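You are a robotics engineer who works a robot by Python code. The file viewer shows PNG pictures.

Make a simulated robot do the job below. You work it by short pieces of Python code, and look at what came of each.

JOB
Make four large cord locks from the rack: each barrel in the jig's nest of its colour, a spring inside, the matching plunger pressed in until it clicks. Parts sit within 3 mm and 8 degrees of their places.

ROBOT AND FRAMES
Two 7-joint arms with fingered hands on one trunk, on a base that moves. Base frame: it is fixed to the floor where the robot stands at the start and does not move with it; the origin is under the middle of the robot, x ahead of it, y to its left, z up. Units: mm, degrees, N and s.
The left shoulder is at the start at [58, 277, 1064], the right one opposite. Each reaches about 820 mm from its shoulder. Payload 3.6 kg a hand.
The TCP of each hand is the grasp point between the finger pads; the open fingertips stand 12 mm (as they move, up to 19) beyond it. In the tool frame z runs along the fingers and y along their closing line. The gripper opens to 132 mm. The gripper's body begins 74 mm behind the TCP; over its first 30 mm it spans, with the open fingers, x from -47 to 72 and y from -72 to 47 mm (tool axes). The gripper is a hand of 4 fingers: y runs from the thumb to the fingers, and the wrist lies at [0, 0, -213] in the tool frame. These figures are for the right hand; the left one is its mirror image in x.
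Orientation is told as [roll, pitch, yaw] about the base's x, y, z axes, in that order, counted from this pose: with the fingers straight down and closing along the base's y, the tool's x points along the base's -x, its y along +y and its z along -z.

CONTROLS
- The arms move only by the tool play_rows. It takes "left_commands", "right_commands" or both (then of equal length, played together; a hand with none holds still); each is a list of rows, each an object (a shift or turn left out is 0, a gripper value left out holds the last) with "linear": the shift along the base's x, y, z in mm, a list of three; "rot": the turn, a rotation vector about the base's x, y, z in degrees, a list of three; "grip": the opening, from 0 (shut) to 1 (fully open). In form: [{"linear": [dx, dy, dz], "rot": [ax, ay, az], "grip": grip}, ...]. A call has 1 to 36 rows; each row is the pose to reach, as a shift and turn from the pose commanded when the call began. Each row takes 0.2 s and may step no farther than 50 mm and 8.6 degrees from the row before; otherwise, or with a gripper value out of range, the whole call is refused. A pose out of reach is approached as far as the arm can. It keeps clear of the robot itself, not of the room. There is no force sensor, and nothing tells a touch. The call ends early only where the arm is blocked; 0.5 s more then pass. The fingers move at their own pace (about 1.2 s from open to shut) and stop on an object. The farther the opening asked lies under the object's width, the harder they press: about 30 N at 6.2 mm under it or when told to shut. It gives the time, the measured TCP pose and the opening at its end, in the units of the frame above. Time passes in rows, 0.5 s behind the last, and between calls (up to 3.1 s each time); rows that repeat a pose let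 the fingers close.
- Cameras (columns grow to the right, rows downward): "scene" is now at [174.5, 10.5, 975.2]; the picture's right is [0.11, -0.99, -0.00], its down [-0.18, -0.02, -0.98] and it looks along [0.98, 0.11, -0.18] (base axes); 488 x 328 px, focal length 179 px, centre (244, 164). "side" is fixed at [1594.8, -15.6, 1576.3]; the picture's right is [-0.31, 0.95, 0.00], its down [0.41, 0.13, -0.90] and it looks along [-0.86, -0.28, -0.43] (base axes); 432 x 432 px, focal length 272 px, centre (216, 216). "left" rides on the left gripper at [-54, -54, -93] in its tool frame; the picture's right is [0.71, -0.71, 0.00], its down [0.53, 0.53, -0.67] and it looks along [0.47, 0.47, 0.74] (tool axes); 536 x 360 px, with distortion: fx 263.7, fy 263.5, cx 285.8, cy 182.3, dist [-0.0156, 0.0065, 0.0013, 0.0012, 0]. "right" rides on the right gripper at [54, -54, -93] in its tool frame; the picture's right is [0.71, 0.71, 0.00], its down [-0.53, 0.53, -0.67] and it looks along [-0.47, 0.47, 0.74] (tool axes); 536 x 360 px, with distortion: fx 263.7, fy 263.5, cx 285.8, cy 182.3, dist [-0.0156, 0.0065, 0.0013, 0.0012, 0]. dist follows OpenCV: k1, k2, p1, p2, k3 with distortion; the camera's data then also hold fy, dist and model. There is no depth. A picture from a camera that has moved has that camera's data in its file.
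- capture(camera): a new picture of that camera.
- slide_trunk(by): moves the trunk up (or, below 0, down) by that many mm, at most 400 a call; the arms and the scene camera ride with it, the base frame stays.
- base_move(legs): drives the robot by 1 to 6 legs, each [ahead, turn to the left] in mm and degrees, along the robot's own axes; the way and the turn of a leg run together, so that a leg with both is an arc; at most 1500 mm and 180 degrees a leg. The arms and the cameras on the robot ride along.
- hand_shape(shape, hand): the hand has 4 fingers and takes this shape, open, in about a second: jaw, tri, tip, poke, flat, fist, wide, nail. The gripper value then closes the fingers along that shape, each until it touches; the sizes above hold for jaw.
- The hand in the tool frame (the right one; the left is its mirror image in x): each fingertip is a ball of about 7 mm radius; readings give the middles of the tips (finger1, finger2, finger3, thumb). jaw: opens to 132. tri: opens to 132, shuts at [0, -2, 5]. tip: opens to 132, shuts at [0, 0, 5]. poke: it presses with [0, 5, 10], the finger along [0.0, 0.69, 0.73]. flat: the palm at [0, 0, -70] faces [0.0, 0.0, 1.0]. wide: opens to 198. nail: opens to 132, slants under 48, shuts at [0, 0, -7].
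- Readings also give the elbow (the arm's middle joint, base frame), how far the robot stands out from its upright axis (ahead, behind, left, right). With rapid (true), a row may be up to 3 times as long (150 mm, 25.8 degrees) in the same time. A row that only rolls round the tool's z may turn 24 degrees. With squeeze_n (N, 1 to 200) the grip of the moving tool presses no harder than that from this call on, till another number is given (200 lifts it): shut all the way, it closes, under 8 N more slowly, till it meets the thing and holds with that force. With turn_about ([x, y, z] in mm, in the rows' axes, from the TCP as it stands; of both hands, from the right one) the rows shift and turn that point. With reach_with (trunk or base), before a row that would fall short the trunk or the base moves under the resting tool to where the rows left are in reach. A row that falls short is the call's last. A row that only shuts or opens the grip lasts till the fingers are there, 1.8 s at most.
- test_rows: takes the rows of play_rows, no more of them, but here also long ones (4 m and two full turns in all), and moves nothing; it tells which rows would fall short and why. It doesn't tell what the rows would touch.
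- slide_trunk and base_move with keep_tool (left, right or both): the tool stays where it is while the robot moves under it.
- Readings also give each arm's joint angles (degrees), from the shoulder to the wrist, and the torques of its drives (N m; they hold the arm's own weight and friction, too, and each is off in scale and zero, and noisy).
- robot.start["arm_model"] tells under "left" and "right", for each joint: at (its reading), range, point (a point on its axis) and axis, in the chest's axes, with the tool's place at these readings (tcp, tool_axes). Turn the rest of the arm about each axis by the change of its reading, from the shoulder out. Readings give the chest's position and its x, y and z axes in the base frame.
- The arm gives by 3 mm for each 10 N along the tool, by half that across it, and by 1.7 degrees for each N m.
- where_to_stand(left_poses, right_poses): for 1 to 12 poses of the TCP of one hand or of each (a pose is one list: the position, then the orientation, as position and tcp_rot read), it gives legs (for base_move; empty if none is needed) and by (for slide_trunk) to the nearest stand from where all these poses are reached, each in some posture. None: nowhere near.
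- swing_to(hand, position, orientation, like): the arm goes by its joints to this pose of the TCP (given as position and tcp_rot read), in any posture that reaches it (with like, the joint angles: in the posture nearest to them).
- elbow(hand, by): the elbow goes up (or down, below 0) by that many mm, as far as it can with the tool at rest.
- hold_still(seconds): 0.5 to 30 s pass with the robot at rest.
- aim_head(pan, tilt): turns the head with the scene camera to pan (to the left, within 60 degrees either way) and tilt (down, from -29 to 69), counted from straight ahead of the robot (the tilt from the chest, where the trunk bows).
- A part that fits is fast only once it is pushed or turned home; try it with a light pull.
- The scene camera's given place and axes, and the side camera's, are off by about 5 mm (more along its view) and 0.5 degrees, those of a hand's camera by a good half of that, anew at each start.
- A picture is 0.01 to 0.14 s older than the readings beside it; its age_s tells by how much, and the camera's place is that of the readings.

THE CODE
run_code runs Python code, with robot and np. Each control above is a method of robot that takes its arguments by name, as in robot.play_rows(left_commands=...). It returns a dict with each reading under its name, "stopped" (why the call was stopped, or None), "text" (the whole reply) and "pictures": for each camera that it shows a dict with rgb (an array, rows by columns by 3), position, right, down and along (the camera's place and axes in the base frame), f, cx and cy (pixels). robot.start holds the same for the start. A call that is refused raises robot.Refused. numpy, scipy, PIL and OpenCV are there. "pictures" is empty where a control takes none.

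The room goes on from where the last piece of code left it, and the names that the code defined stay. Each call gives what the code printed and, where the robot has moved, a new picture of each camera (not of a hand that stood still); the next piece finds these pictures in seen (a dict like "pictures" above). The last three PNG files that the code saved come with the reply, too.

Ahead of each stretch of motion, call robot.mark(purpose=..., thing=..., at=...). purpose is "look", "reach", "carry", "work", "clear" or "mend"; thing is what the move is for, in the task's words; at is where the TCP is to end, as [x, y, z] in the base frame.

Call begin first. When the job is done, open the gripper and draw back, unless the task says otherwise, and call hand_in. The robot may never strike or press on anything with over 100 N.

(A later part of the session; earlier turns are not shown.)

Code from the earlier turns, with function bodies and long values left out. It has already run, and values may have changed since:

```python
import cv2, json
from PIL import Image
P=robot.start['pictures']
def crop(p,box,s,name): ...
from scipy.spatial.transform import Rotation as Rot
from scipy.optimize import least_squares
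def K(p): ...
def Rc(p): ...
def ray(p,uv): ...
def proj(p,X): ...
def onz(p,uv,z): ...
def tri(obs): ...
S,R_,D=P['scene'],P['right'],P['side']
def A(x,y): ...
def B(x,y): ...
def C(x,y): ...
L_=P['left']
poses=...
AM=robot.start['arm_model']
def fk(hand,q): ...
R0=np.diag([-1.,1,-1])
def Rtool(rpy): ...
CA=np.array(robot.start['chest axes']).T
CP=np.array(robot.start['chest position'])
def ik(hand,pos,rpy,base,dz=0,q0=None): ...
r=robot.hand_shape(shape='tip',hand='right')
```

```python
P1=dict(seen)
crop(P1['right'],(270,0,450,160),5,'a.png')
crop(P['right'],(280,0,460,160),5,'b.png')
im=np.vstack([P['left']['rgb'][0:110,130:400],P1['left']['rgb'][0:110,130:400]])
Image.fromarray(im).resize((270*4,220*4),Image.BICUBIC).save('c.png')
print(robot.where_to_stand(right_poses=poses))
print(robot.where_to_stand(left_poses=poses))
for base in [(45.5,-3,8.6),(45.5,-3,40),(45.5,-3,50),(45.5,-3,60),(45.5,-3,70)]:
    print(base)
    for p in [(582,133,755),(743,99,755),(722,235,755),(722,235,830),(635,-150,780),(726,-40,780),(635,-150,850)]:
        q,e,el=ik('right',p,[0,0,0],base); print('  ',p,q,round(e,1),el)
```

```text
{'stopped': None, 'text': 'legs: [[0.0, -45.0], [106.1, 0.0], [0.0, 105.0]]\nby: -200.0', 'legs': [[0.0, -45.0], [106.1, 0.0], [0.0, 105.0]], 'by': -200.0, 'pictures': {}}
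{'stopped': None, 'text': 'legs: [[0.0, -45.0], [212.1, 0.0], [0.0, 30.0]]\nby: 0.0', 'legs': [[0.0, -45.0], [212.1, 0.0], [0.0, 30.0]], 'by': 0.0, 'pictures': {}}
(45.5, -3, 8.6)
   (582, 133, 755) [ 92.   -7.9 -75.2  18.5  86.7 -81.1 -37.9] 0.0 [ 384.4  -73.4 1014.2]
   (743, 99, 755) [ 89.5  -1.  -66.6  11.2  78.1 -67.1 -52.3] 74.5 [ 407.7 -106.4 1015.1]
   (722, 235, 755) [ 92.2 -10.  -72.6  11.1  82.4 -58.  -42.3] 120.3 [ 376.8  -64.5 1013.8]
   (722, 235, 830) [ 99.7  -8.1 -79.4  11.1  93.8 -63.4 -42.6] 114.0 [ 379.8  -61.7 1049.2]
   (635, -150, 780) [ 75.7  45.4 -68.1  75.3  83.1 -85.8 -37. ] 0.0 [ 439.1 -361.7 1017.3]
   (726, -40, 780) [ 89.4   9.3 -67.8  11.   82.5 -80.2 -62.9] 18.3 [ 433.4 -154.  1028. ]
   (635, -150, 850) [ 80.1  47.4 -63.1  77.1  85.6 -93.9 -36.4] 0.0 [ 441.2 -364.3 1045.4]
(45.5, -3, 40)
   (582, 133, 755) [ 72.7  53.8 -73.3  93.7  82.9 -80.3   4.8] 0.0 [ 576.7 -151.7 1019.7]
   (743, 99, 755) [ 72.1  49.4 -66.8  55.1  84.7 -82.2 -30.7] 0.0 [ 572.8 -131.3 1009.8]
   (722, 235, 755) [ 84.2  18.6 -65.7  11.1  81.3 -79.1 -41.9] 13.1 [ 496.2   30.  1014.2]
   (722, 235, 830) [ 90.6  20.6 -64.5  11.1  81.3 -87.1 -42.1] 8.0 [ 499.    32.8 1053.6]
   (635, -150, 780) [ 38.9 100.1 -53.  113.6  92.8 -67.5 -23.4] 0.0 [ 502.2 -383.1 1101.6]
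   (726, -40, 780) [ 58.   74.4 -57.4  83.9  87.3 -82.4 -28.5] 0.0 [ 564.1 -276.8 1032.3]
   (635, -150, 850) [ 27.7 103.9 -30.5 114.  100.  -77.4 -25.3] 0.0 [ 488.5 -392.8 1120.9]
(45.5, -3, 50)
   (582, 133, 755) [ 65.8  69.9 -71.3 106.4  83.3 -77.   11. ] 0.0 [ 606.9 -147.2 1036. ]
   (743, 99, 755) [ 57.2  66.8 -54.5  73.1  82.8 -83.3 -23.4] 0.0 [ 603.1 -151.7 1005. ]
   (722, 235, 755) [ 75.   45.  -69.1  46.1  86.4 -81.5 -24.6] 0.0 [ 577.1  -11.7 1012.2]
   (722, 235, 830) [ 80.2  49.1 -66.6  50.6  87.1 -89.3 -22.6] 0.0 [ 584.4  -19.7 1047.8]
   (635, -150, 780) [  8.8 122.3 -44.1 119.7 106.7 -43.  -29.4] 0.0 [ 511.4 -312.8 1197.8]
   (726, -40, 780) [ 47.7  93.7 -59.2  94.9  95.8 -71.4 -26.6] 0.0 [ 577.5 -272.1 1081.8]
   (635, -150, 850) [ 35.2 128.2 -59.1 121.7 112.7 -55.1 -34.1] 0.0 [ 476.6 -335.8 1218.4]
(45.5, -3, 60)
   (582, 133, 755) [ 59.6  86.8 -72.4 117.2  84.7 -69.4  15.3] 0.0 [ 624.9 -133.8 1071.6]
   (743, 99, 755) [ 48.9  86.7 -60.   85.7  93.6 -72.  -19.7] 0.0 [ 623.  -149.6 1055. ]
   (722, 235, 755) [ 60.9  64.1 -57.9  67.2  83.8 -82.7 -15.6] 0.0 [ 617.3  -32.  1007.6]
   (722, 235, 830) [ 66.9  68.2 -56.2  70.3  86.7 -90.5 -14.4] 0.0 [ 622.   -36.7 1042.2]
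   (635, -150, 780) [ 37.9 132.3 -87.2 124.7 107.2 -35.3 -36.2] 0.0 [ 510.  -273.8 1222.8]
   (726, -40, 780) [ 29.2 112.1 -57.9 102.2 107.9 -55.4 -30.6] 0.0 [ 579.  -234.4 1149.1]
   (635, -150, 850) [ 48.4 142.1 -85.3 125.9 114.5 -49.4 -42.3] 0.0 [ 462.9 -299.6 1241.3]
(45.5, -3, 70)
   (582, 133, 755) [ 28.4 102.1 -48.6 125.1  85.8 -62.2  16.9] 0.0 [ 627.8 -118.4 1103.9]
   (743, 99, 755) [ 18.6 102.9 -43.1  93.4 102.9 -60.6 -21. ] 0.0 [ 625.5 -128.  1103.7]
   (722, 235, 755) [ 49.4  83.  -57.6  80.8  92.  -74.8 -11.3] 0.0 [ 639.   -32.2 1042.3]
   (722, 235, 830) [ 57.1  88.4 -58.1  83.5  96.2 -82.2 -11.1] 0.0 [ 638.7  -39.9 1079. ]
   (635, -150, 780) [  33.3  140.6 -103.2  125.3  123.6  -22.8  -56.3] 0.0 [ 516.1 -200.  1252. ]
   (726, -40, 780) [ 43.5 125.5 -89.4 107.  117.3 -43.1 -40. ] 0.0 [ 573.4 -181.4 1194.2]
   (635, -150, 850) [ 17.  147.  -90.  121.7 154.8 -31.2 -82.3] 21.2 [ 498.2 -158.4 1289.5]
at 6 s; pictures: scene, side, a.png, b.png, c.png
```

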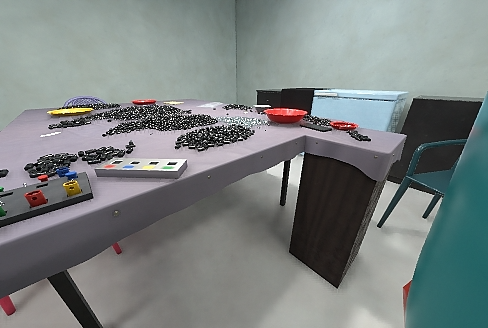

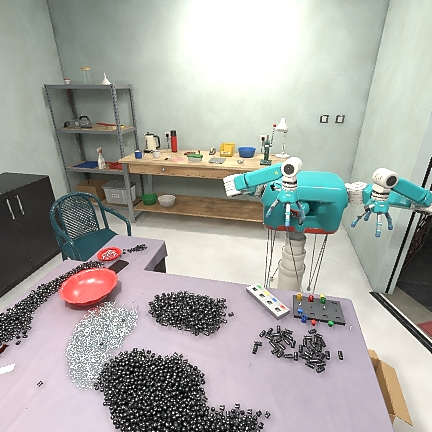

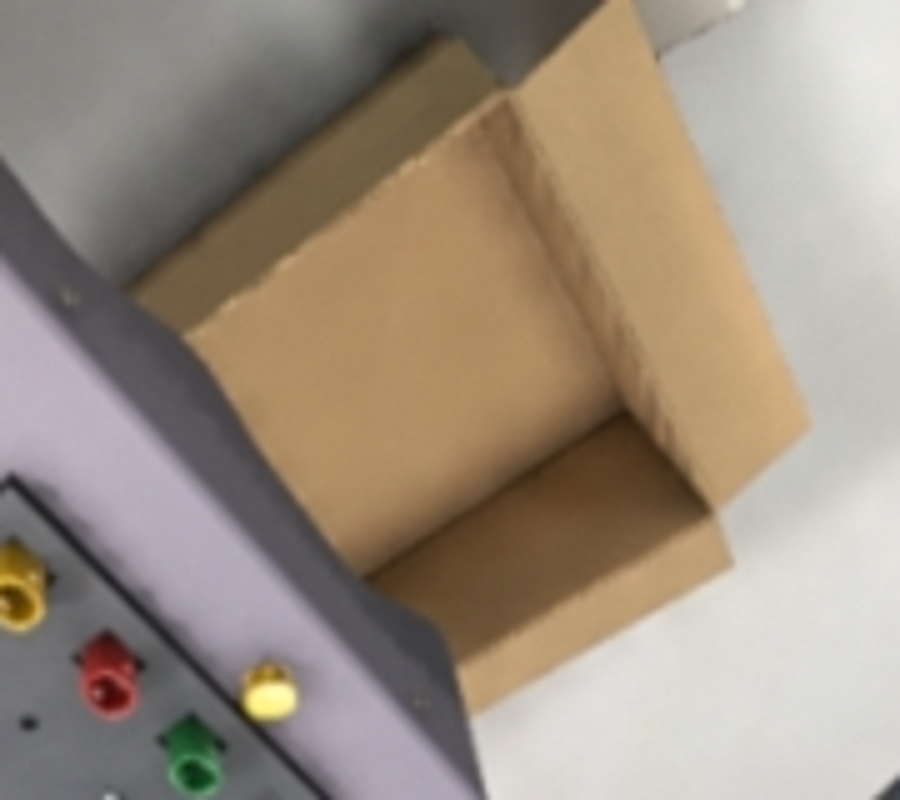

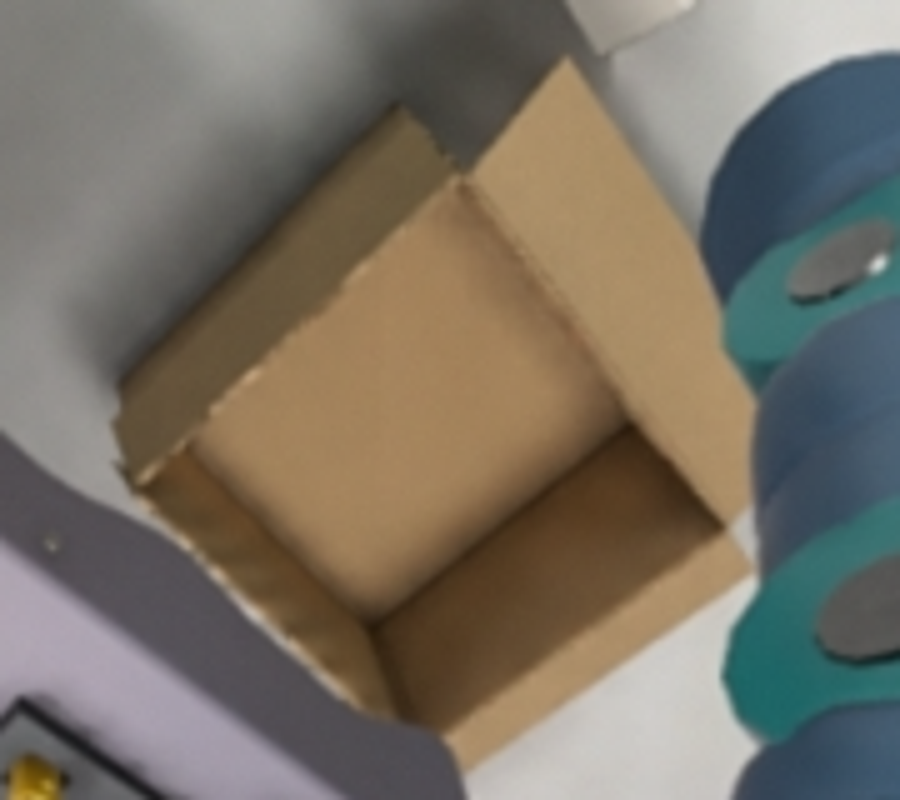

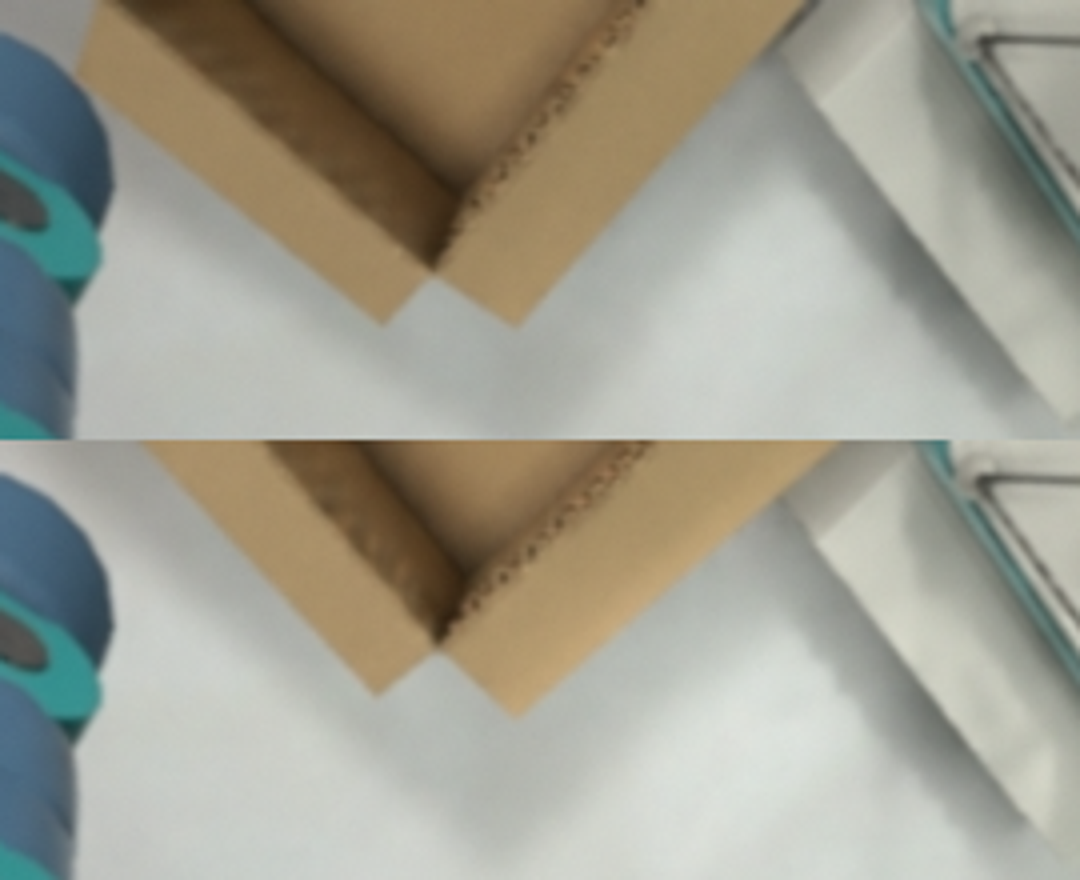

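```python
def a_(x,y): return (270+x/5,y/5)
def b_(x,y): return (280+x/5,y/5)
def l0(x,y): return (130+x/4,y/4)
def l1(x,y): return (130+x/4,(y-440)/4)
R1,L1=P1['right'],P1['left']
print('near-left rim',tri([(R1,a_(715,513)),(R_,b_(724,527)),(L_,l0(435,273)),(L1,l1(438,648))]))
print('near flap left',tri([(R1,a_(809,425)),(L_,l0(517,327)),(L1,l1(518,719))]))
X,r_=tri([(R1,a_(507,92)),(R_,b_(465,175))]); print('near-right rim',X,r_)
for z in (200,250,300,350):
    print(z,'flap tip',onz(R_,b_(568,58),z),'rim',onz(R_,b_(465,175),z),'side flap',onz(R_,b_(400,103),z),'far',onz(R_,b_(120,385),z))
for z in (0,50,100,150,200):
    print(z,'base corner',onz(R_,b_(603,55),z),onz(L_,l0(780,50),z),onz(L_,l0(1070,420),z))
crop(P1['left'],(300,0,536,200),5,'a.png')
```

```text
near-left rim (array([355.8, 509.4, 240.5]), [array([-0.5, -0.4]), array([0.7, 0. ]), array([-1. ,  0.3]), array([ 0.8, -0.3])])
near flap left (array([271.4, 503.6, 212.4]), [array([ 0.1, -0.1]), array([-0.3,  0.4]), array([ 0.2, -0.4])])
near-right rim [363.6 166.5 232.7] [array([-0.1, -0. ]), array([0.1, 0. ])]
200 flap tip [279.4 166.8 200. ] rim [362.1 178.2 200. ] side flap [368.6 112.9 200. ] far [617.3 119.2 200. ]
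250 flap tip [286.3 149.  250. ] rim [364.7 159.9 250. ] side flap [370.9  97.9 250. ] far [606.8 103.9 250. ]
300 flap tip [293.2 131.2 300. ] rim [367.4 141.5 300. ] side flap [373.2  82.9 300. ] far [596.3  88.6 300. ]
350 flap tip [300.1 113.4 350. ] rim [370.  123.1 350. ] side flap [375.5  67.9 350. ] far [585.8  73.2 350. ]
0 base corner [232.  254.8   0. ] [228.  212.1   0. ] [-287.1  207.8    0. ]
50 base corner [239.8 236.3  50. ] [238.1 211.   50. ] [-254.2  207.    50. ]
100 base corner [247.5 217.8 100. ] [248.1 210.  100. ] [-221.4  206.1  100. ]
150 base corner [255.2 199.3 150. ] [258.2 209.  150. ] [-188.5  205.3  150. ]
200 base corner [263.  180.8 200. ] [268.2 208.  200. ] [-155.6  204.5  200. ]
at 6 s; pictures: a.png
```

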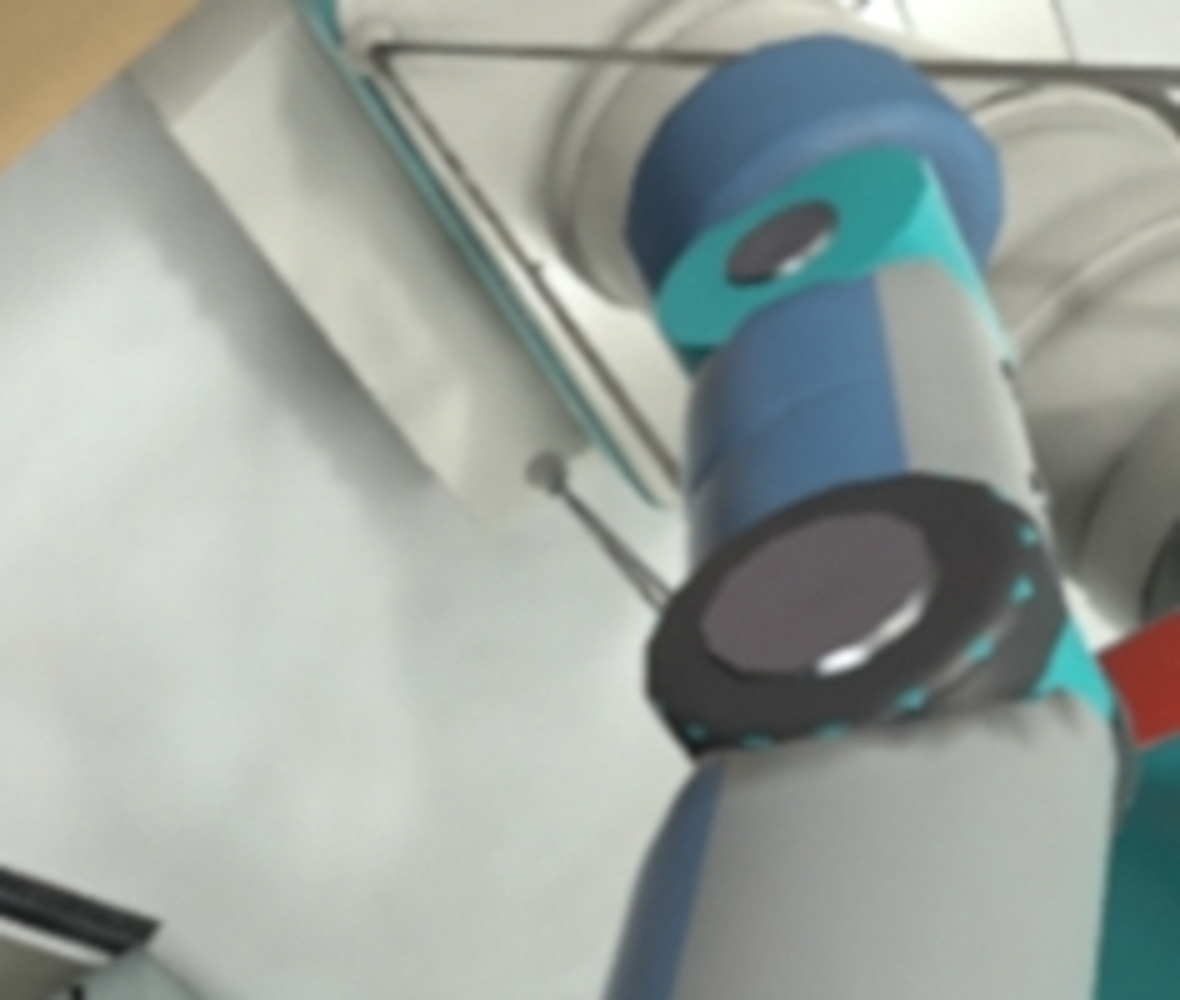

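```python
robot.mark(purpose="reach",thing="barrels on the rack",at=[618,135,770])
r=robot.base_move(legs=[[0,44]]); print(r['text'])
```

```text
t: 8.9
left_position: [118.6, 439.2, 1037.1]
left_tcp_rot: [0.1, 0.1, 53.3]
left_gripper_width: 131.8
left_shape: jaw
left_fingertips: [[-72.3, -0.1, 4.7], [-0.1, 72.9, 5.5], [73.0, -0.4, 5.3], [-0.4, -72.8, 5.8]]
left_joint angles: [87.3, 64.1, -42.4, 110.4, -70.7, 115.3, -18.6]
left_joint torques: [11.66, 4.17, 5.72, -0.62, 0.04, -0.01, 0.12]
left_elbow: [-135.4, 494.2, 1119.7]
right_position: [452.4, 272.4, 1083.3]
right_tcp_rot: [0.0, 0.1, 53.3]
right_gripper_width: 131.9
right_shape: tip
right_fingertips: [[96.6, -0.2, -9.7], [0.1, 71.6, 5.0], [-95.2, -0.4, -10.4], [-0.6, -72.6, 4.4]]
right_joint angles: [104.7, 41.9, -54.0, 82.2, 104.0, -115.3, -21.5]
right_joint torques: [19.12, 3.98, 4.55, -1.84, -0.15, -0.04, -0.09]
right_elbow: [566.9, 39.0, 1166.6]
trunk travel left (down, up): [-325.0, 351.0]
robot x, y, heading: [73.4, -27.5, 53.4]
stands out: [572.0, 256.0, 551.0, 426.0]
chest position: [85.3, -13.2, 1047.3]
chest axes: [[0.596, 0.7992, -0.0785], [-0.8016, 0.5978, 0.0], [0.0469, 0.0629, 0.9969]]
head pan, tilt: [-45.0, 24.9]
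at 9 s; pictures: scene, right, left, side
```

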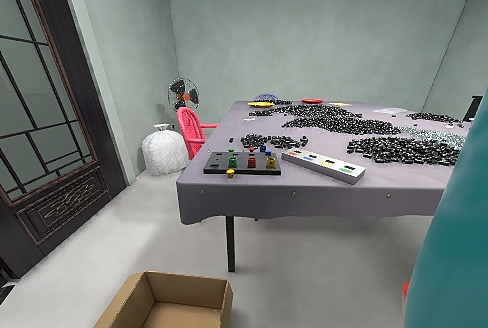

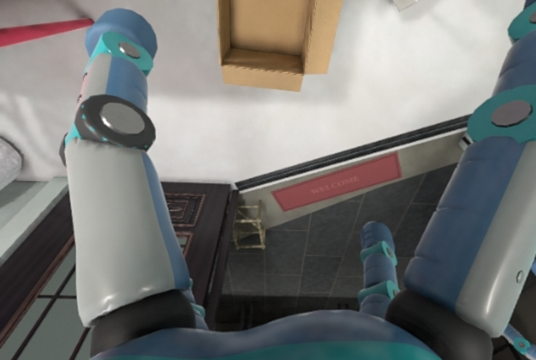

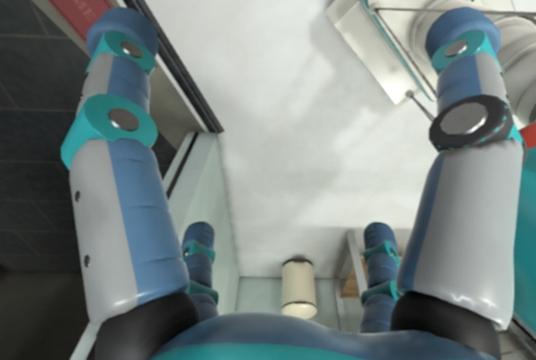

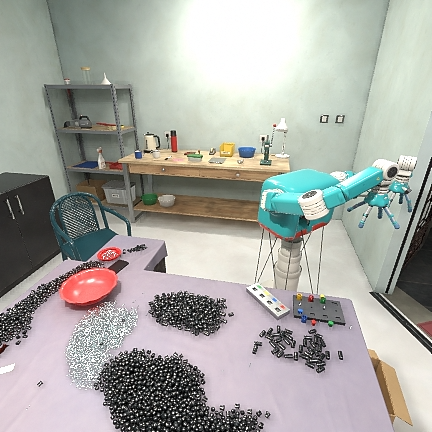

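```python
from scipy.interpolate import PchipInterpolator
LOG=[]
cmd={'p':np.array(r['right_position'],float),'R':Rot.from_euler('xyz',r['right_tcp_rot'],degrees=True),'g':132.}
def mkrows(wps,v=40.,w=7.,ease=True):
    # wps: list of (pos, yaw or rpy, opening mm or None); smooth path through them
    Ps=[cmd['p']];Rs=[np.zeros(3)];Gs=[cmd['g']]
    for p,y,g in wps:
        rpy=[0,0,y] if np.isscalar(y) else y
        Ps.append(np.array(p,float)-0); Rs.append(np.degrees((Rot.from_euler('xyz',rpy,degrees=True)*cmd['R'].inv()).as_rotvec())); Gs.append(Gs[-1] if g is None else g)
    Ps=np.array(Ps);Rs=np.array(Rs);Gs=np.array(Gs,float)
    d=np.maximum(np.maximum(np.linalg.norm(np.diff(Ps,axis=0),axis=1)/v,np.linalg.norm(np.diff(Rs,axis=0),axis=1)/w),0.3)
    s=np.r_[0,np.cumsum(d)]
    f=PchipInterpolator(s,np.c_[Ps-Ps[0],Rs,Gs],axis=0)
    n=max(2,int(np.ceil(s[-1]))+(2 if ease else 0))
    while True:
        wt=np.ones(n)
        if ease and n>=3:
            wt[0]=0.5;wt[-1]=0.35
            if n>=5: wt[-2]=0.7
        u=np.cumsum(wt)/wt.sum()*s[-1]; Y=f(np.minimum(u,s[-1]))
        Z=np.vstack([np.zeros(6),Y[:,:6]]); dd=np.diff(Z,axis=0)
        if np.linalg.norm(dd[:,:3],axis=1).max()<=min(49,v*1.25) and np.linalg.norm(dd[:,3:],axis=1).max()<=8.4: break
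        n+=1
    rows=[{'linear':[float(a) for a in y[:3]],'rot':[float(a) for a in y[3:6]]} for y in Y]
    if np.ptp(Gs)>0:
        for row,y in zip(rows,Y): row['grip']=float(np.clip(y[6]/132.,0,1))
    return rows
def play(rows,**kw):
    global r
    r=robot.play_rows(right_commands=rows,**kw)
    if r['stopped']:
        print('STOPPED',r['stopped']); cmd['p']=np.array(r['right_position'],float); cmd['R']=Rot.from_euler('xyz',r['right_tcp_rot'],degrees=True)
    else:
        cmd['p']=cmd['p']+np.array(rows[-1].get('linear',[0,0,0])); cmd['R']=Rot.from_rotvec(np.radians(rows[-1].get('rot',[0,0,0])))*cmd['R']
    for row in rows:
        if 'grip' in row: cmd['g']=row['grip']*132
    LOG.append(r)
    print(len(LOG)-1,'t',r['t'],'cmd',cmd['p'],cmd['R'].as_euler('xyz',degrees=True),'got',r['right_position'],r['right_tcp_rot'],'w',r['right_gripper_width'],'tips',r['right_fingertips'],'q',r['right_joint angles'],'tq',r['right_joint torques'])
    return r
def go(wps,v=40.,w=7.,**kw): return play(mkrows(wps,v,w),**kw)
rows=mkrows([((600,70,890),6,None)])
print(len(rows),robot.test_rows(right_commands=rows)['text'])
robot.mark(purpose="reach",thing="yellow barrel",at=[627,39,778])
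play(rows); print(r['pictures'].keys())
crop(r['pictures']['right'],(130,0,490,280),4,'a.png')
```

```text
10 every row is in reach
right fingertips at the last pose, as now bent (base frame): [[505.0, 59.0, 900.0], [593.0, 141.0, 885.0], [696.0, 80.0, 900.0], [608.0, -3.0, 885.0]]
0 t 11.9 cmd [600.  70. 890.] [0. 0. 6.] got [600.0, 69.7, 891.5] [0.2, 0.1, 6.4] w 131.9 tips [[96.6, -0.2, -9.7], [0.1, 71.6, 5.0], [-95.2, -0.4, -10.4], [-0.6, -72.6, 4.4]] q [80.8, 90.8, -71.0, 121.3, 101.2, -84.0, 5.4] tq [12.51, 4.63, 5.3, -1.35, -0.02, -0.16, -0.05]
dict_keys([])
Traceback (most recent call last):
  File "code10", line 46, in <module>
    crop(r['pictures']['right'],(130,0,490,280),4,'a.png')
         ~~~~~~~~~~~~~^^^^^^^^^
KeyError: 'right'
at 12 s; pictures: scene, right, side
```

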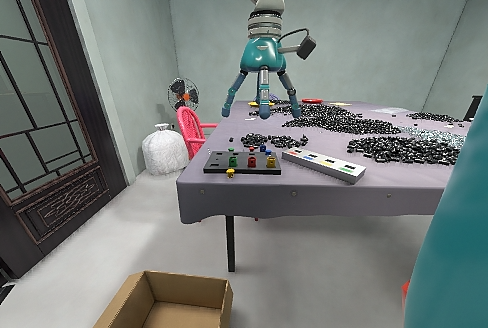

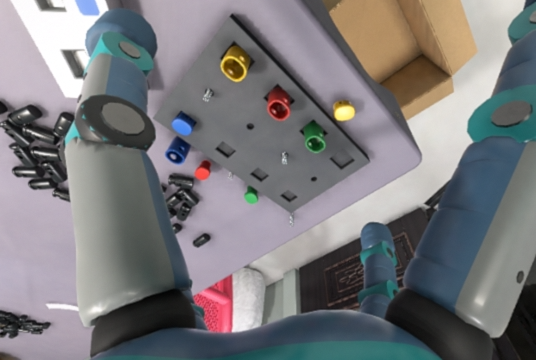

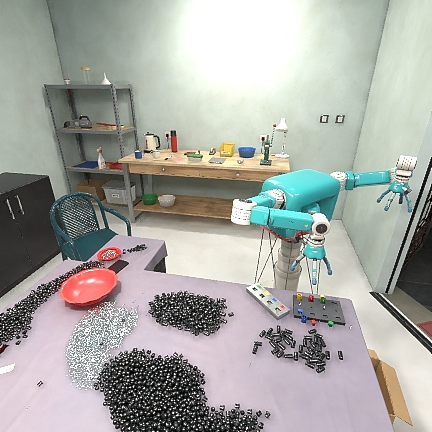

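```python
V={}
def snap(name,n=4,cam='right'):
    ims=[];
    for i in range(n):
        c=robot.capture(camera=cam); p=c['pictures'][cam]; ims.append(p['rgb'].astype(float))
    p=dict(p); p['rgb']=np.clip(np.mean(ims,0)+.5,0,255).astype(np.uint8); p['read']={k:v for k,v in (c if 'right_position' in c else r).items() if k.startswith('right_')}
    V[name]=p; return p
p=snap('v1'); print(p['read'],p['position'],p['age_s'])
crop(p,(155,5,380,235),5,'a.png')
crop(p,(195,35,365,160),8,'b.png')
crop(p,(155,100,310,230),8,'c.png')
```

```text
{'right_position': [600.0, 69.7, 891.5], 'right_tcp_rot': [0.2, 0.1, 6.4], 'right_gripper_width': 131.9, 'right_shape': 'tip', 'right_fingertips': [[96.6, -0.2, -9.7], [0.1, 71.6, 5.0], [-95.2, -0.4, -10.4], [-0.6, -72.6, 4.4]], 'right_joint angles': [80.8, 90.8, -71.0, 121.3, 101.2, -84.0, 5.4], 'right_joint torques': [12.51, 4.63, 5.3, -1.35, -0.02, -0.16, -0.05], 'right_elbow': [628.8, -218.2, 1128.6]} [551.7   9.5 983.5] 0.046
at 12 s; pictures: a.png, b.png, c.png
```

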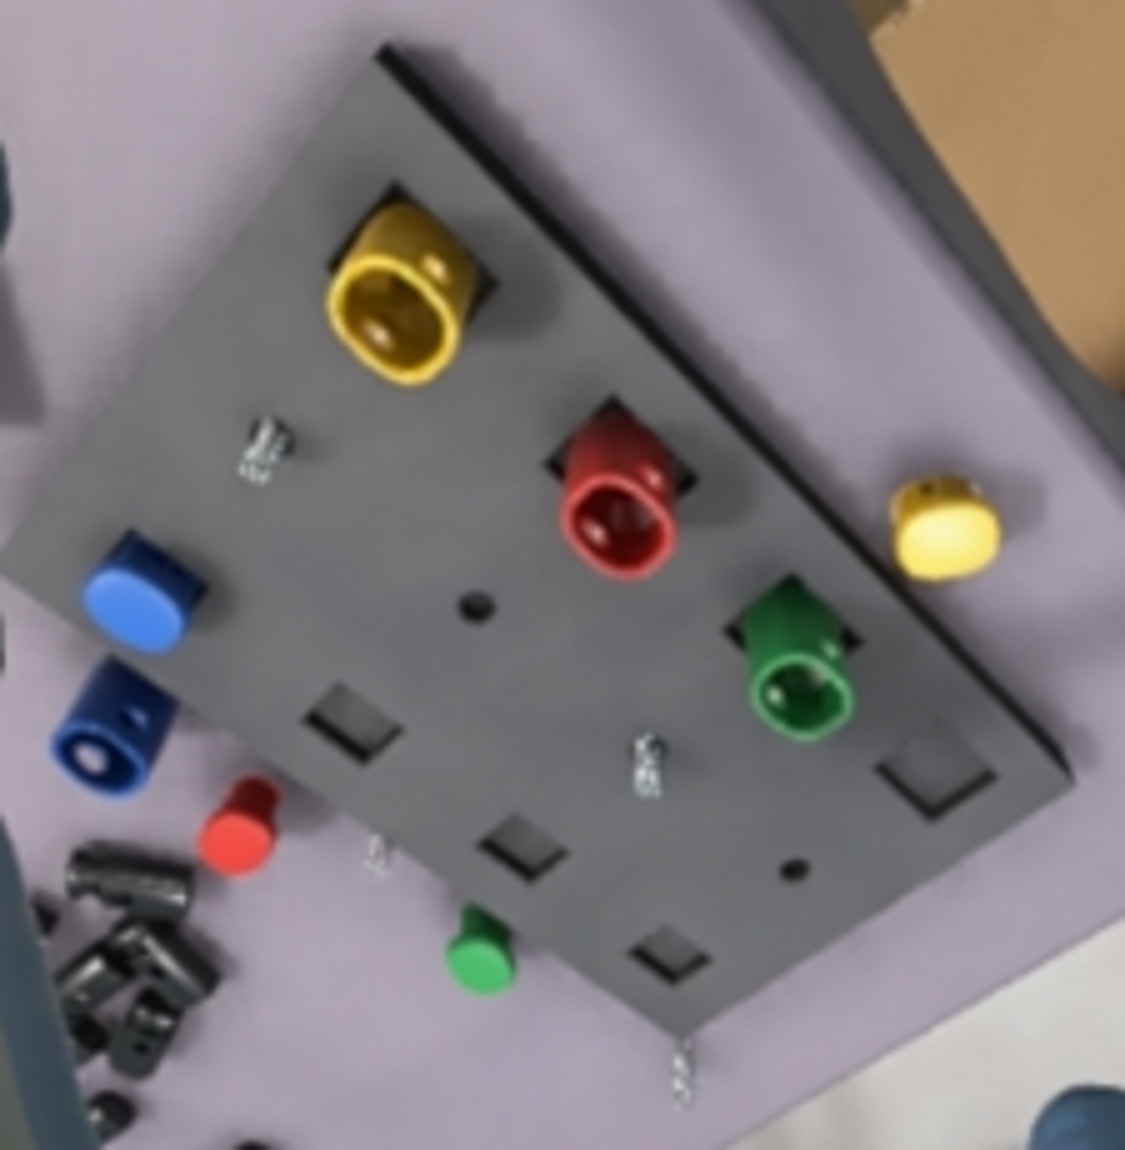

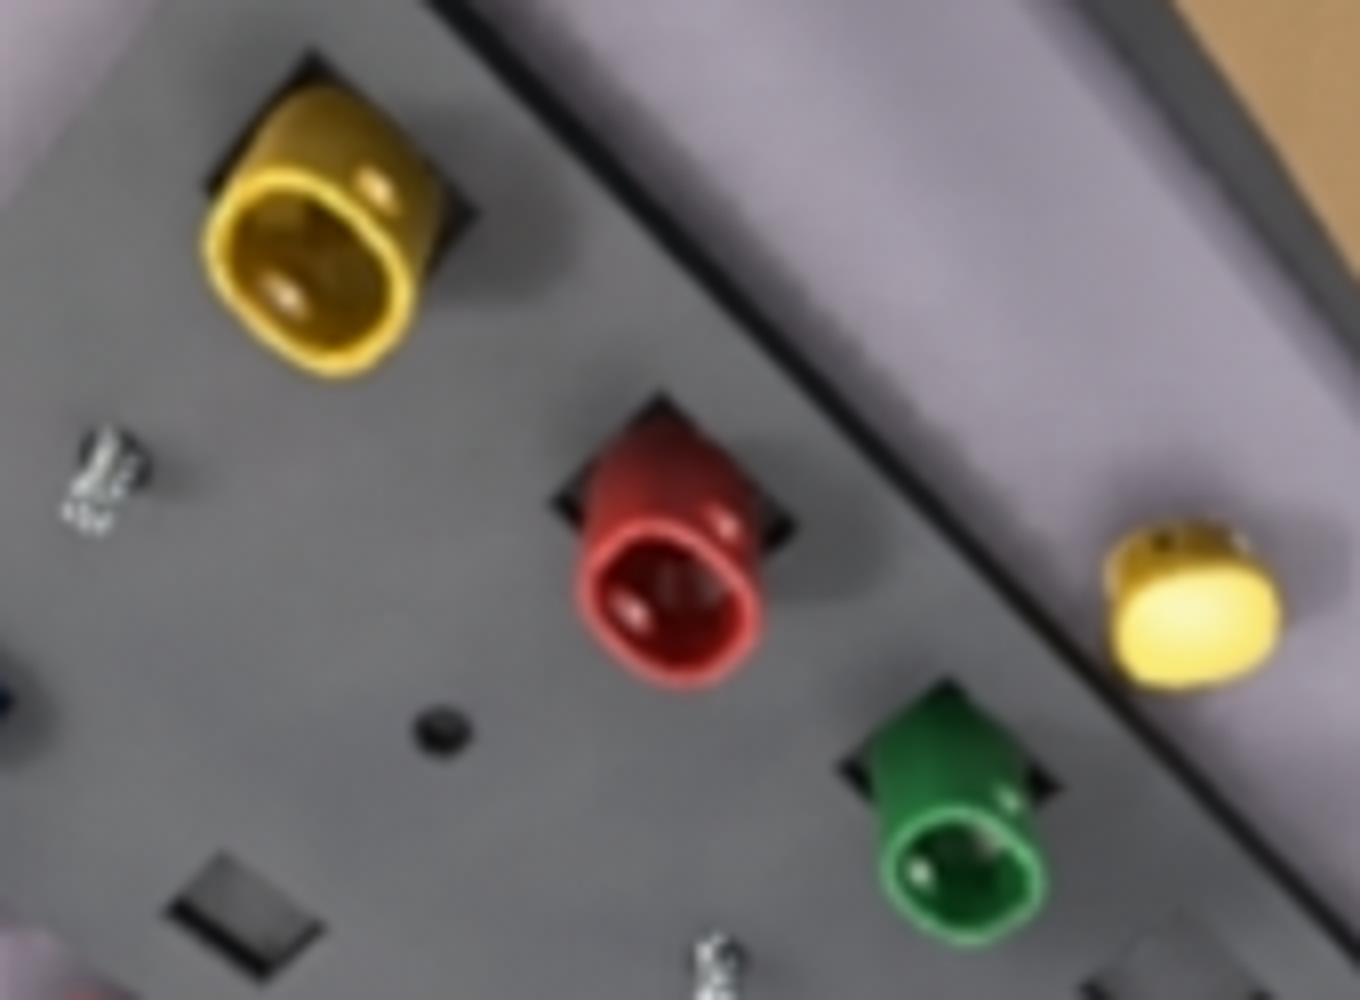

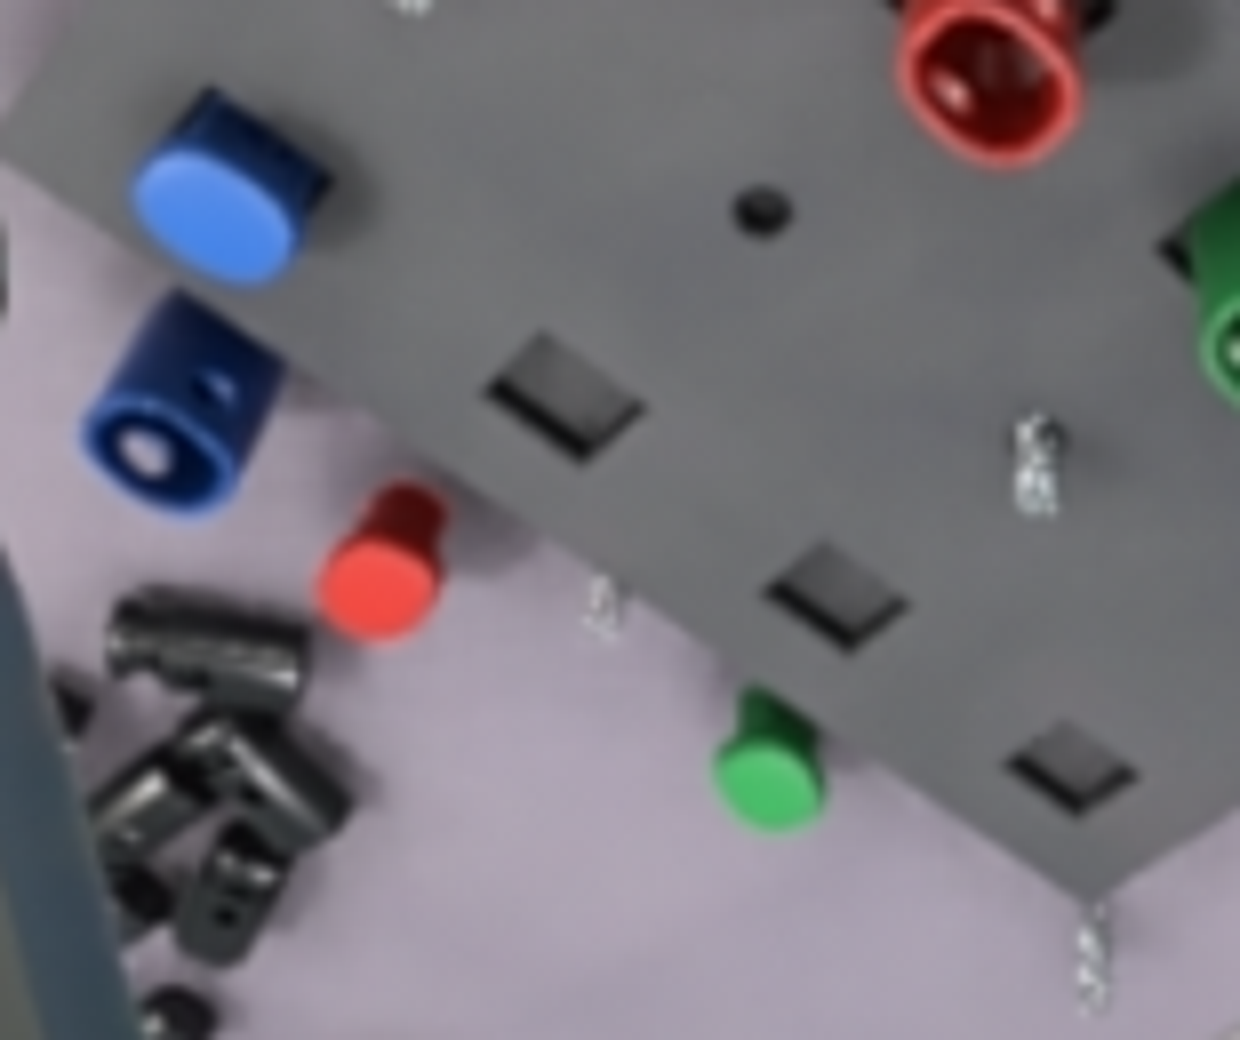

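```python
def rect(p,c,z,half=25,s=12,grid=5,name=None,interp=cv2.INTER_CUBIC):
    # top-down view: up = +x, left = +y
    n=int(2*half*s); u=(np.arange(n)+.5)/s-half
    X=c[0]-u[:,None]+0*u[None,:]; Y=c[1]-u[None,:]+0*u[:,None]
    uv=proj(p,np.c_[X.ravel(),Y.ravel(),np.full(n*n,z)]).reshape(n,n,2).astype(np.float32)-0.5
    im=cv2.remap(p['rgb'],uv[...,0],uv[...,1],interp)
    if grid:
        for gx in np.arange(np.ceil((c[0]-half)/grid)*grid,c[0]+half,grid):
            for gy in np.arange(np.ceil((c[1]-half)/grid)*grid,c[1]+half,grid):
                cv2.circle(im,(int((c[1]+half-gy)*s),int((c[0]+half-gx)*s)),2 if (gx%10==0 and gy%10==0) else 1,(255,255,255),-1)
        cv2.putText(im,f"{c[0]:.1f},{c[1]:.1f},{z:.1f}",(4,16),cv2.FONT_HERSHEY_SIMPLEX,.5,(0,0,0),2)
    if name: Image.fromarray(im).save(name)
    return im
def va(x,y): return (155+x/5,5+y/5)
v1=V['v1']
o={'Ybar':((635,538),(395,320),(578,218)),'Rbar':((730,597),(618,526),(684,235)),'Gbar':((817,652),(802,695),(793,255)),'Bbar':((492,700),(102,758),(622,415)),
'Bpl':((513,640),(136,610),(588,362)),'Rpl':((545,730),(238,843),(709,462)),'Gpl':((666,780),(480,965),(862,475)),'Ypl':((878,578),(947,540),(786,232)),
'rackNR':((622,432),(376,56),(525,226)),'rackNL':((958,668),(1073,783),(942,280)),'rackFL':((778,808),(683,1040),(993,478)),'hole2':((662,622),(476,607),(689,335)),'hole4':((825,723),(795,870),(910,367))}
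for k,(b,a,c) in o.items():
    print(k,*tri([(R_,B(*b)),(v1,va(*a))]),'| with side',*tri([(R_,B(*b)),(v1,va(*a)),(D,C(*c))]))
```

```text
Ybar [627.3  39.6 775.2] [array([ 0.5, -0.2]), array([-1.2,  0.4])] | with side [626.4  39.1 777.2] [array([ 0.6, -0. ]), array([-1.3,  0. ]), array([-0.1,  0. ])]
Rbar [622.8  88.2 773.4] [array([ 0.4, -0.1]), array([-0.9,  0.1])] | with side [621.6  87.  776.2] [array([0.5, 0.2]), array([-0.8, -0.2]), array([-0.1,  0. ])]
Gbar [618.1 137.  772.3] [array([0.5, 0.1]), array([-1.1, -0.3])] | with side [617.3 135.7 774.3] [array([0.5, 0.2]), array([-1. , -0.5]), array([-0.,  0.])]
Bbar [742.5  65.4 762.4] [array([-0. ,  0.1]), array([ 0.1, -0.1])] | with side [737.8  63.5 768. ] [array([0.5, 0.4]), array([-0.5, -0.4]), array([-0.2,  0.1])]
Bpl [709.2  48.5 761.8] [array([ 0.1, -0.2]), array([-0.3,  0.3])] | with side [707.   48.  764.9] [array([0.5, 0.1]), array([-0.3,  0.3]), array([-0.3,  0.1])]
Rpl [751.4 104.2 747.7] [array([ 0., -0.]), array([-0.,  0.])] | with side [743.3  99.9 757.6] [array([0.8, 0.4]), array([-0.4,  0. ]), array([-0.4,  0.1])]
Gpl [740.2 173.4 741.8] [array([ 0. , -0.1]), array([-0.1,  0.1])] | with side [728.8 162.9 756.6] [array([0.5, 0.2]), array([-0.4, -0. ]), array([-0.2,  0.1])]
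Ypl [581.7 133.8 758.6] [array([0.5, 0.2]), array([-1. , -0.4])] | with side [581.9 135.1 757.5] [array([0.7, 0.3]), array([-0.6,  0.2]), array([-0.3,  0.1])]
rackNR [609.4  14.1 749.8] [array([ 0.2, -0.1]), array([-0.5,  0.2])] | with side [609.   14.9 751. ] [array([0.7, 0.4]), array([0.4, 1. ]), array([-0.5,  0. ])]
rackNL [589.3 200.2 757.5] [array([0.5, 0.6]), array([-1. , -1.2])] | with side [590.2 204.3 754.2] [array([1. , 0.7]), array([-0.7, -0.3]), array([-0.4,  0.2])]
rackFL [761.  288.9 677. ] [array([-0.,  0.]), array([ 0.1, -0. ])] | with side [708.3 218.1 753.1] [array([0. , 0.3]), array([-0.2, -0.8]), array([ 0.1, -0. ])]
hole2 [663.3  92.1 752.2] [array([ 0.4, -0.2]), array([-0.9,  0.4])] | with side [662.7  92.1 753.4] [array([0.6, 0. ]), array([-0.5,  0.6]), array([-0.3,  0.1])]
hole4 [649.1 181.7 761. ] [array([0.4, 0.2]), array([-0.8, -0.4])] | with side [652.6 187.6 754.1] [array([0.5, 0. ]), array([-0.8,  0.1]), array([-0.1,  0. ])]
at 12 s; pictures: none, as the robot has not moved
```

```python
zs={'Ybar':776,'Rbar':776,'Gbar':776,'Bbar':768,'Bpl':765,'Rpl':757,'Gpl':757,'Ypl':757}
ims=[]
for k,z in zs.items():
    c=onz(v1,va(*o[k][1]),z); ims.append(rect(v1,c,z,half=16,s=12))
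Image.fromarray(np.vstack([np.hstack(ims[:4]),np.hstack(ims[4:])])).save('a.png')
rect(v1,(660,120),753,half=130,s=4.5,grid=10,name='b.png');
rect(R_,(680,-90),761,half=110,s=5,grid=10,name='c.png');
```

```text
at 12 s; pictures: a.png, b.png, c.png
```

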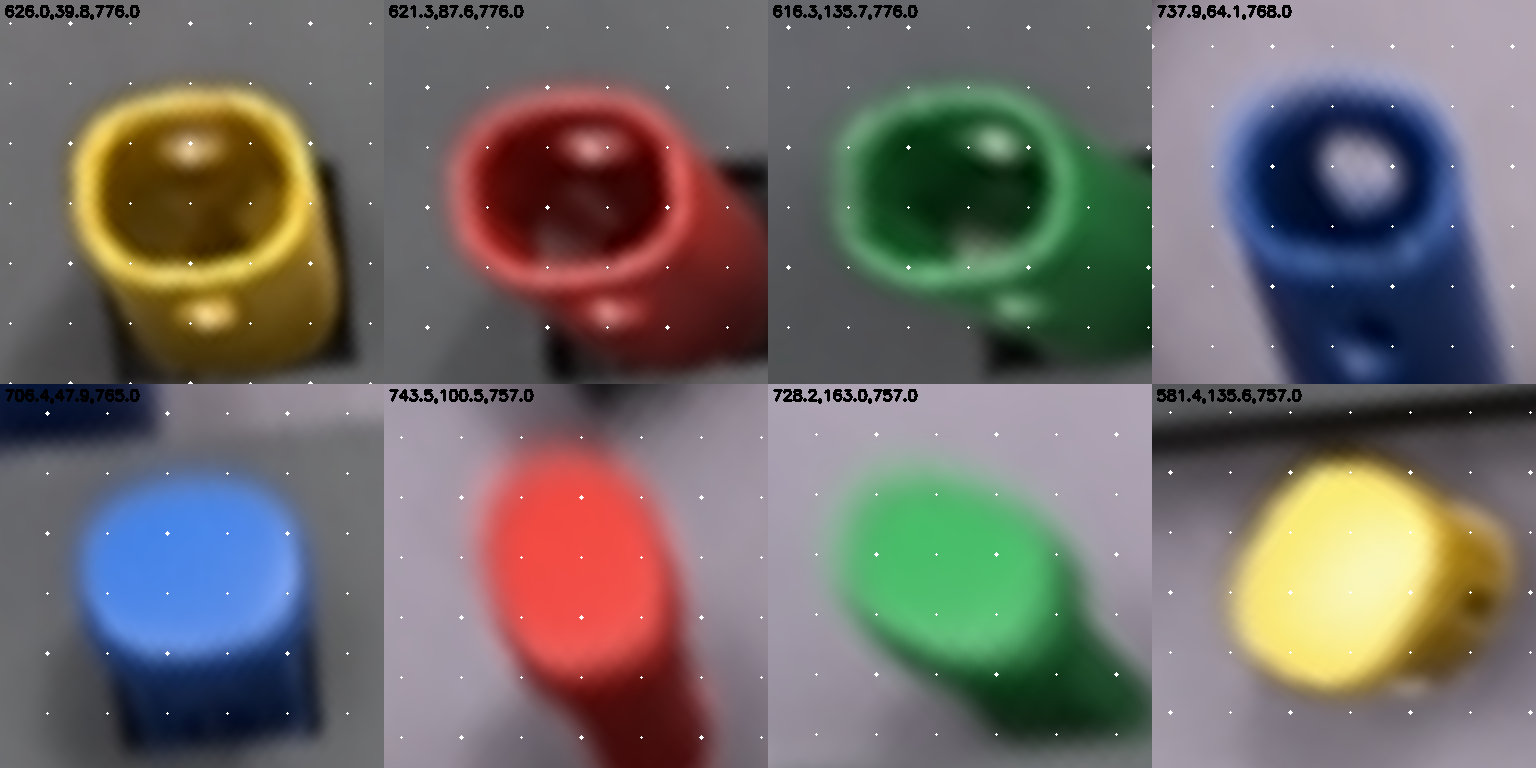

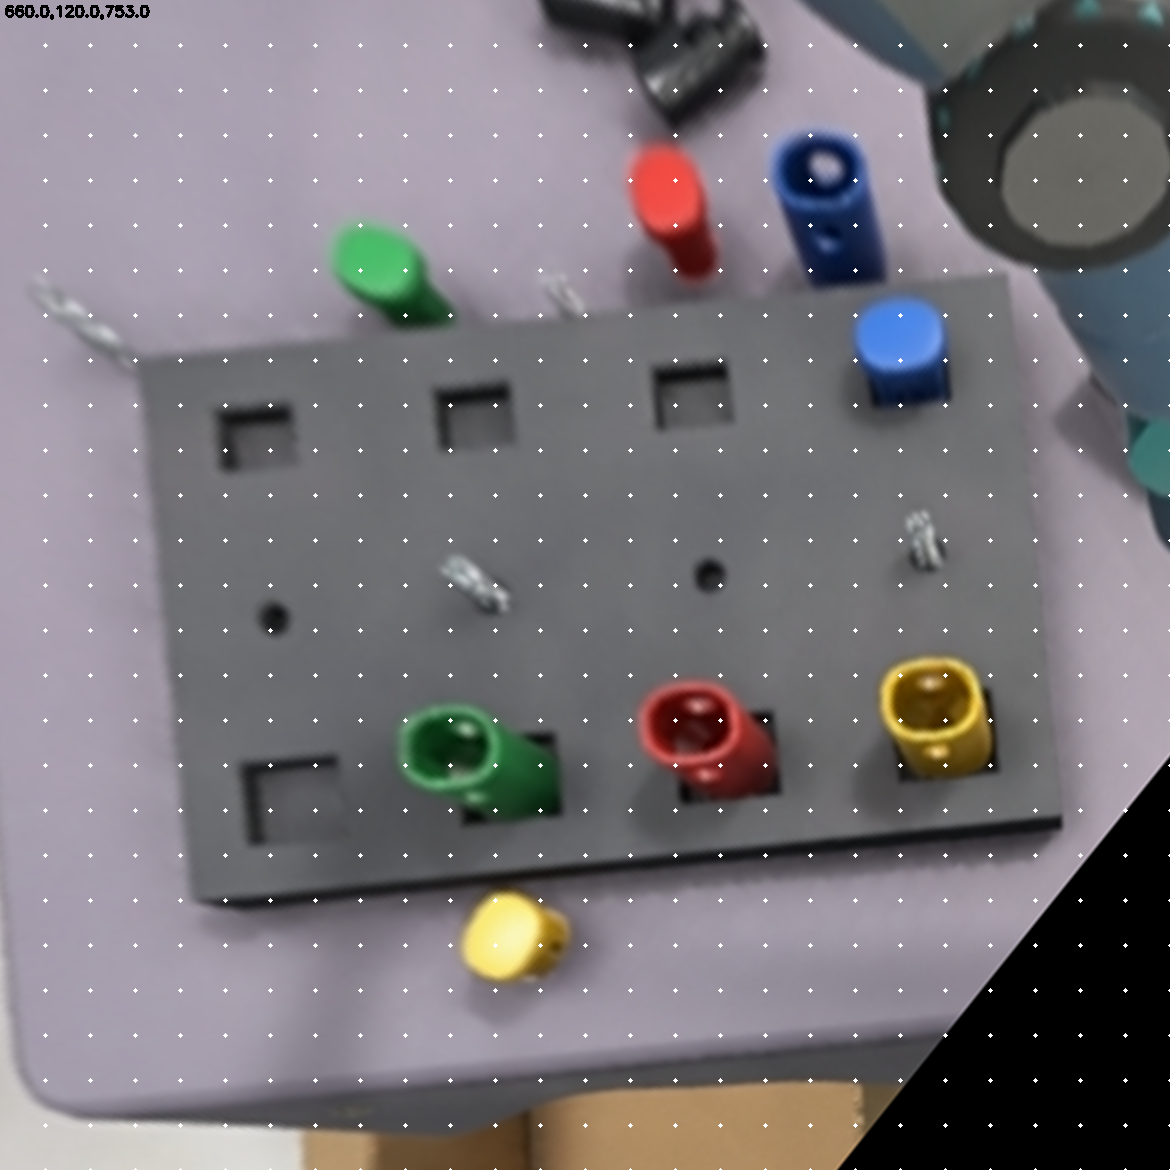

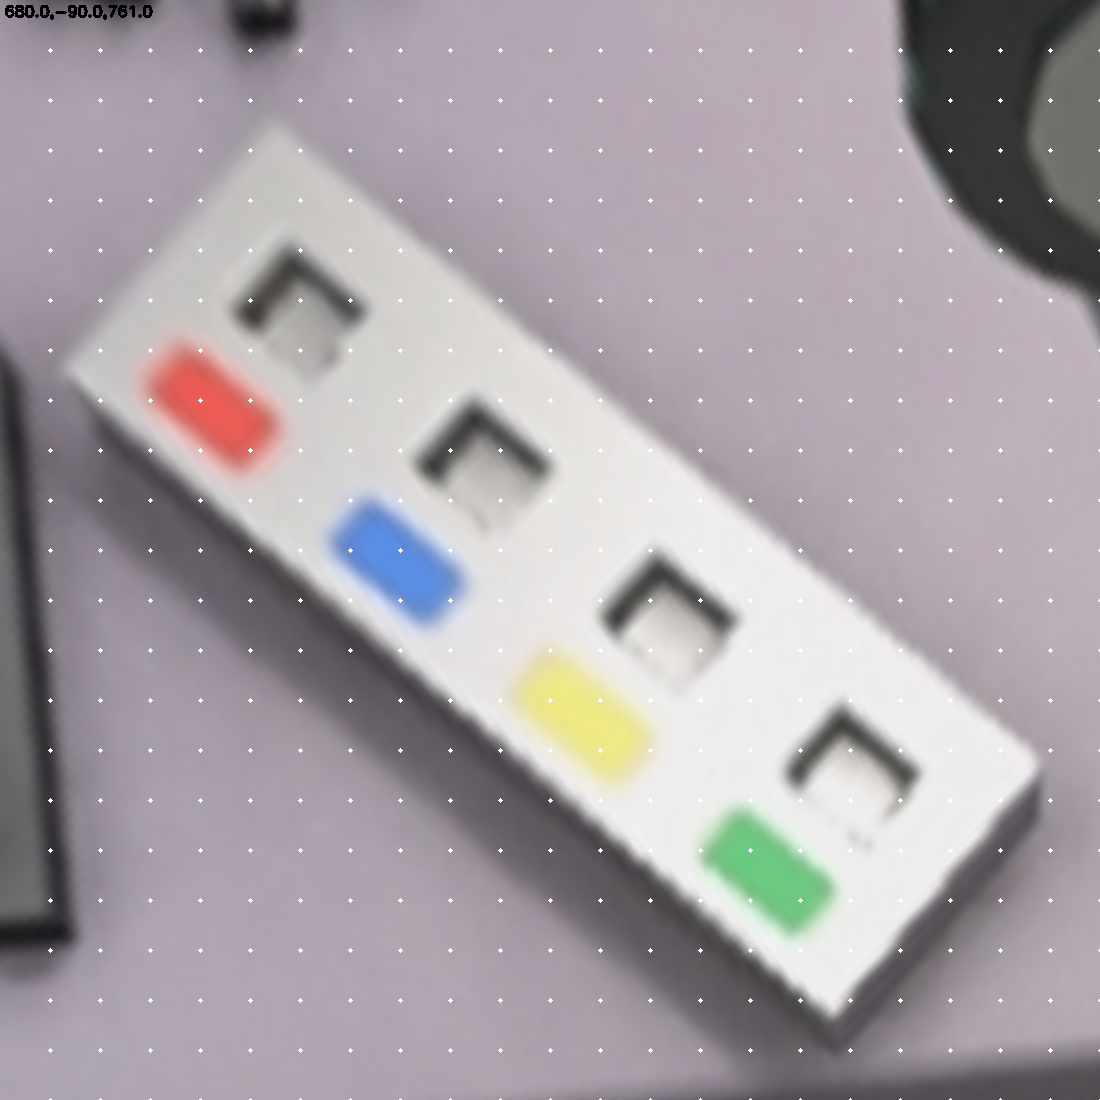

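```python
rows=mkrows([((626.5,39.5,825),95.7,26)],w=8)
print(len(rows),robot.test_rows(right_commands=rows)['text'])
robot.mark(purpose="reach",thing="yellow barrel",at=[626.5,39.5,825])
play(rows)
p=snap('v2')
crop(p,(100,0,480,300),4,'a.png')
```

```text
14 every row is in reach
right fingertips at the last pose, as now bent (base frame): [[637.0, -56.0, 835.0], [555.0, 32.0, 820.0], [617.0, 135.0, 835.0], [700.0, 46.0, 820.0]]
1 t 15.2 cmd [626.5  39.5 825. ] [ 0.   0.  95.7] got [626.9, 39.5, 825.8] [0.3, -0.1, 96.1] w 28.1 tips [[92.2, 0.1, -6.6], [0.0, 11.0, 0.0], [-92.3, 0.2, -6.7], [-0.3, -11.9, 0.8]] q [67.6, 93.6, -70.3, 120.4, 94.3, -75.7, -90.2] tq [11.25, 6.2, 5.38, -1.12, -0.08, -0.13, 0.06]
at 15 s; pictures: scene, right, side, a.png
```

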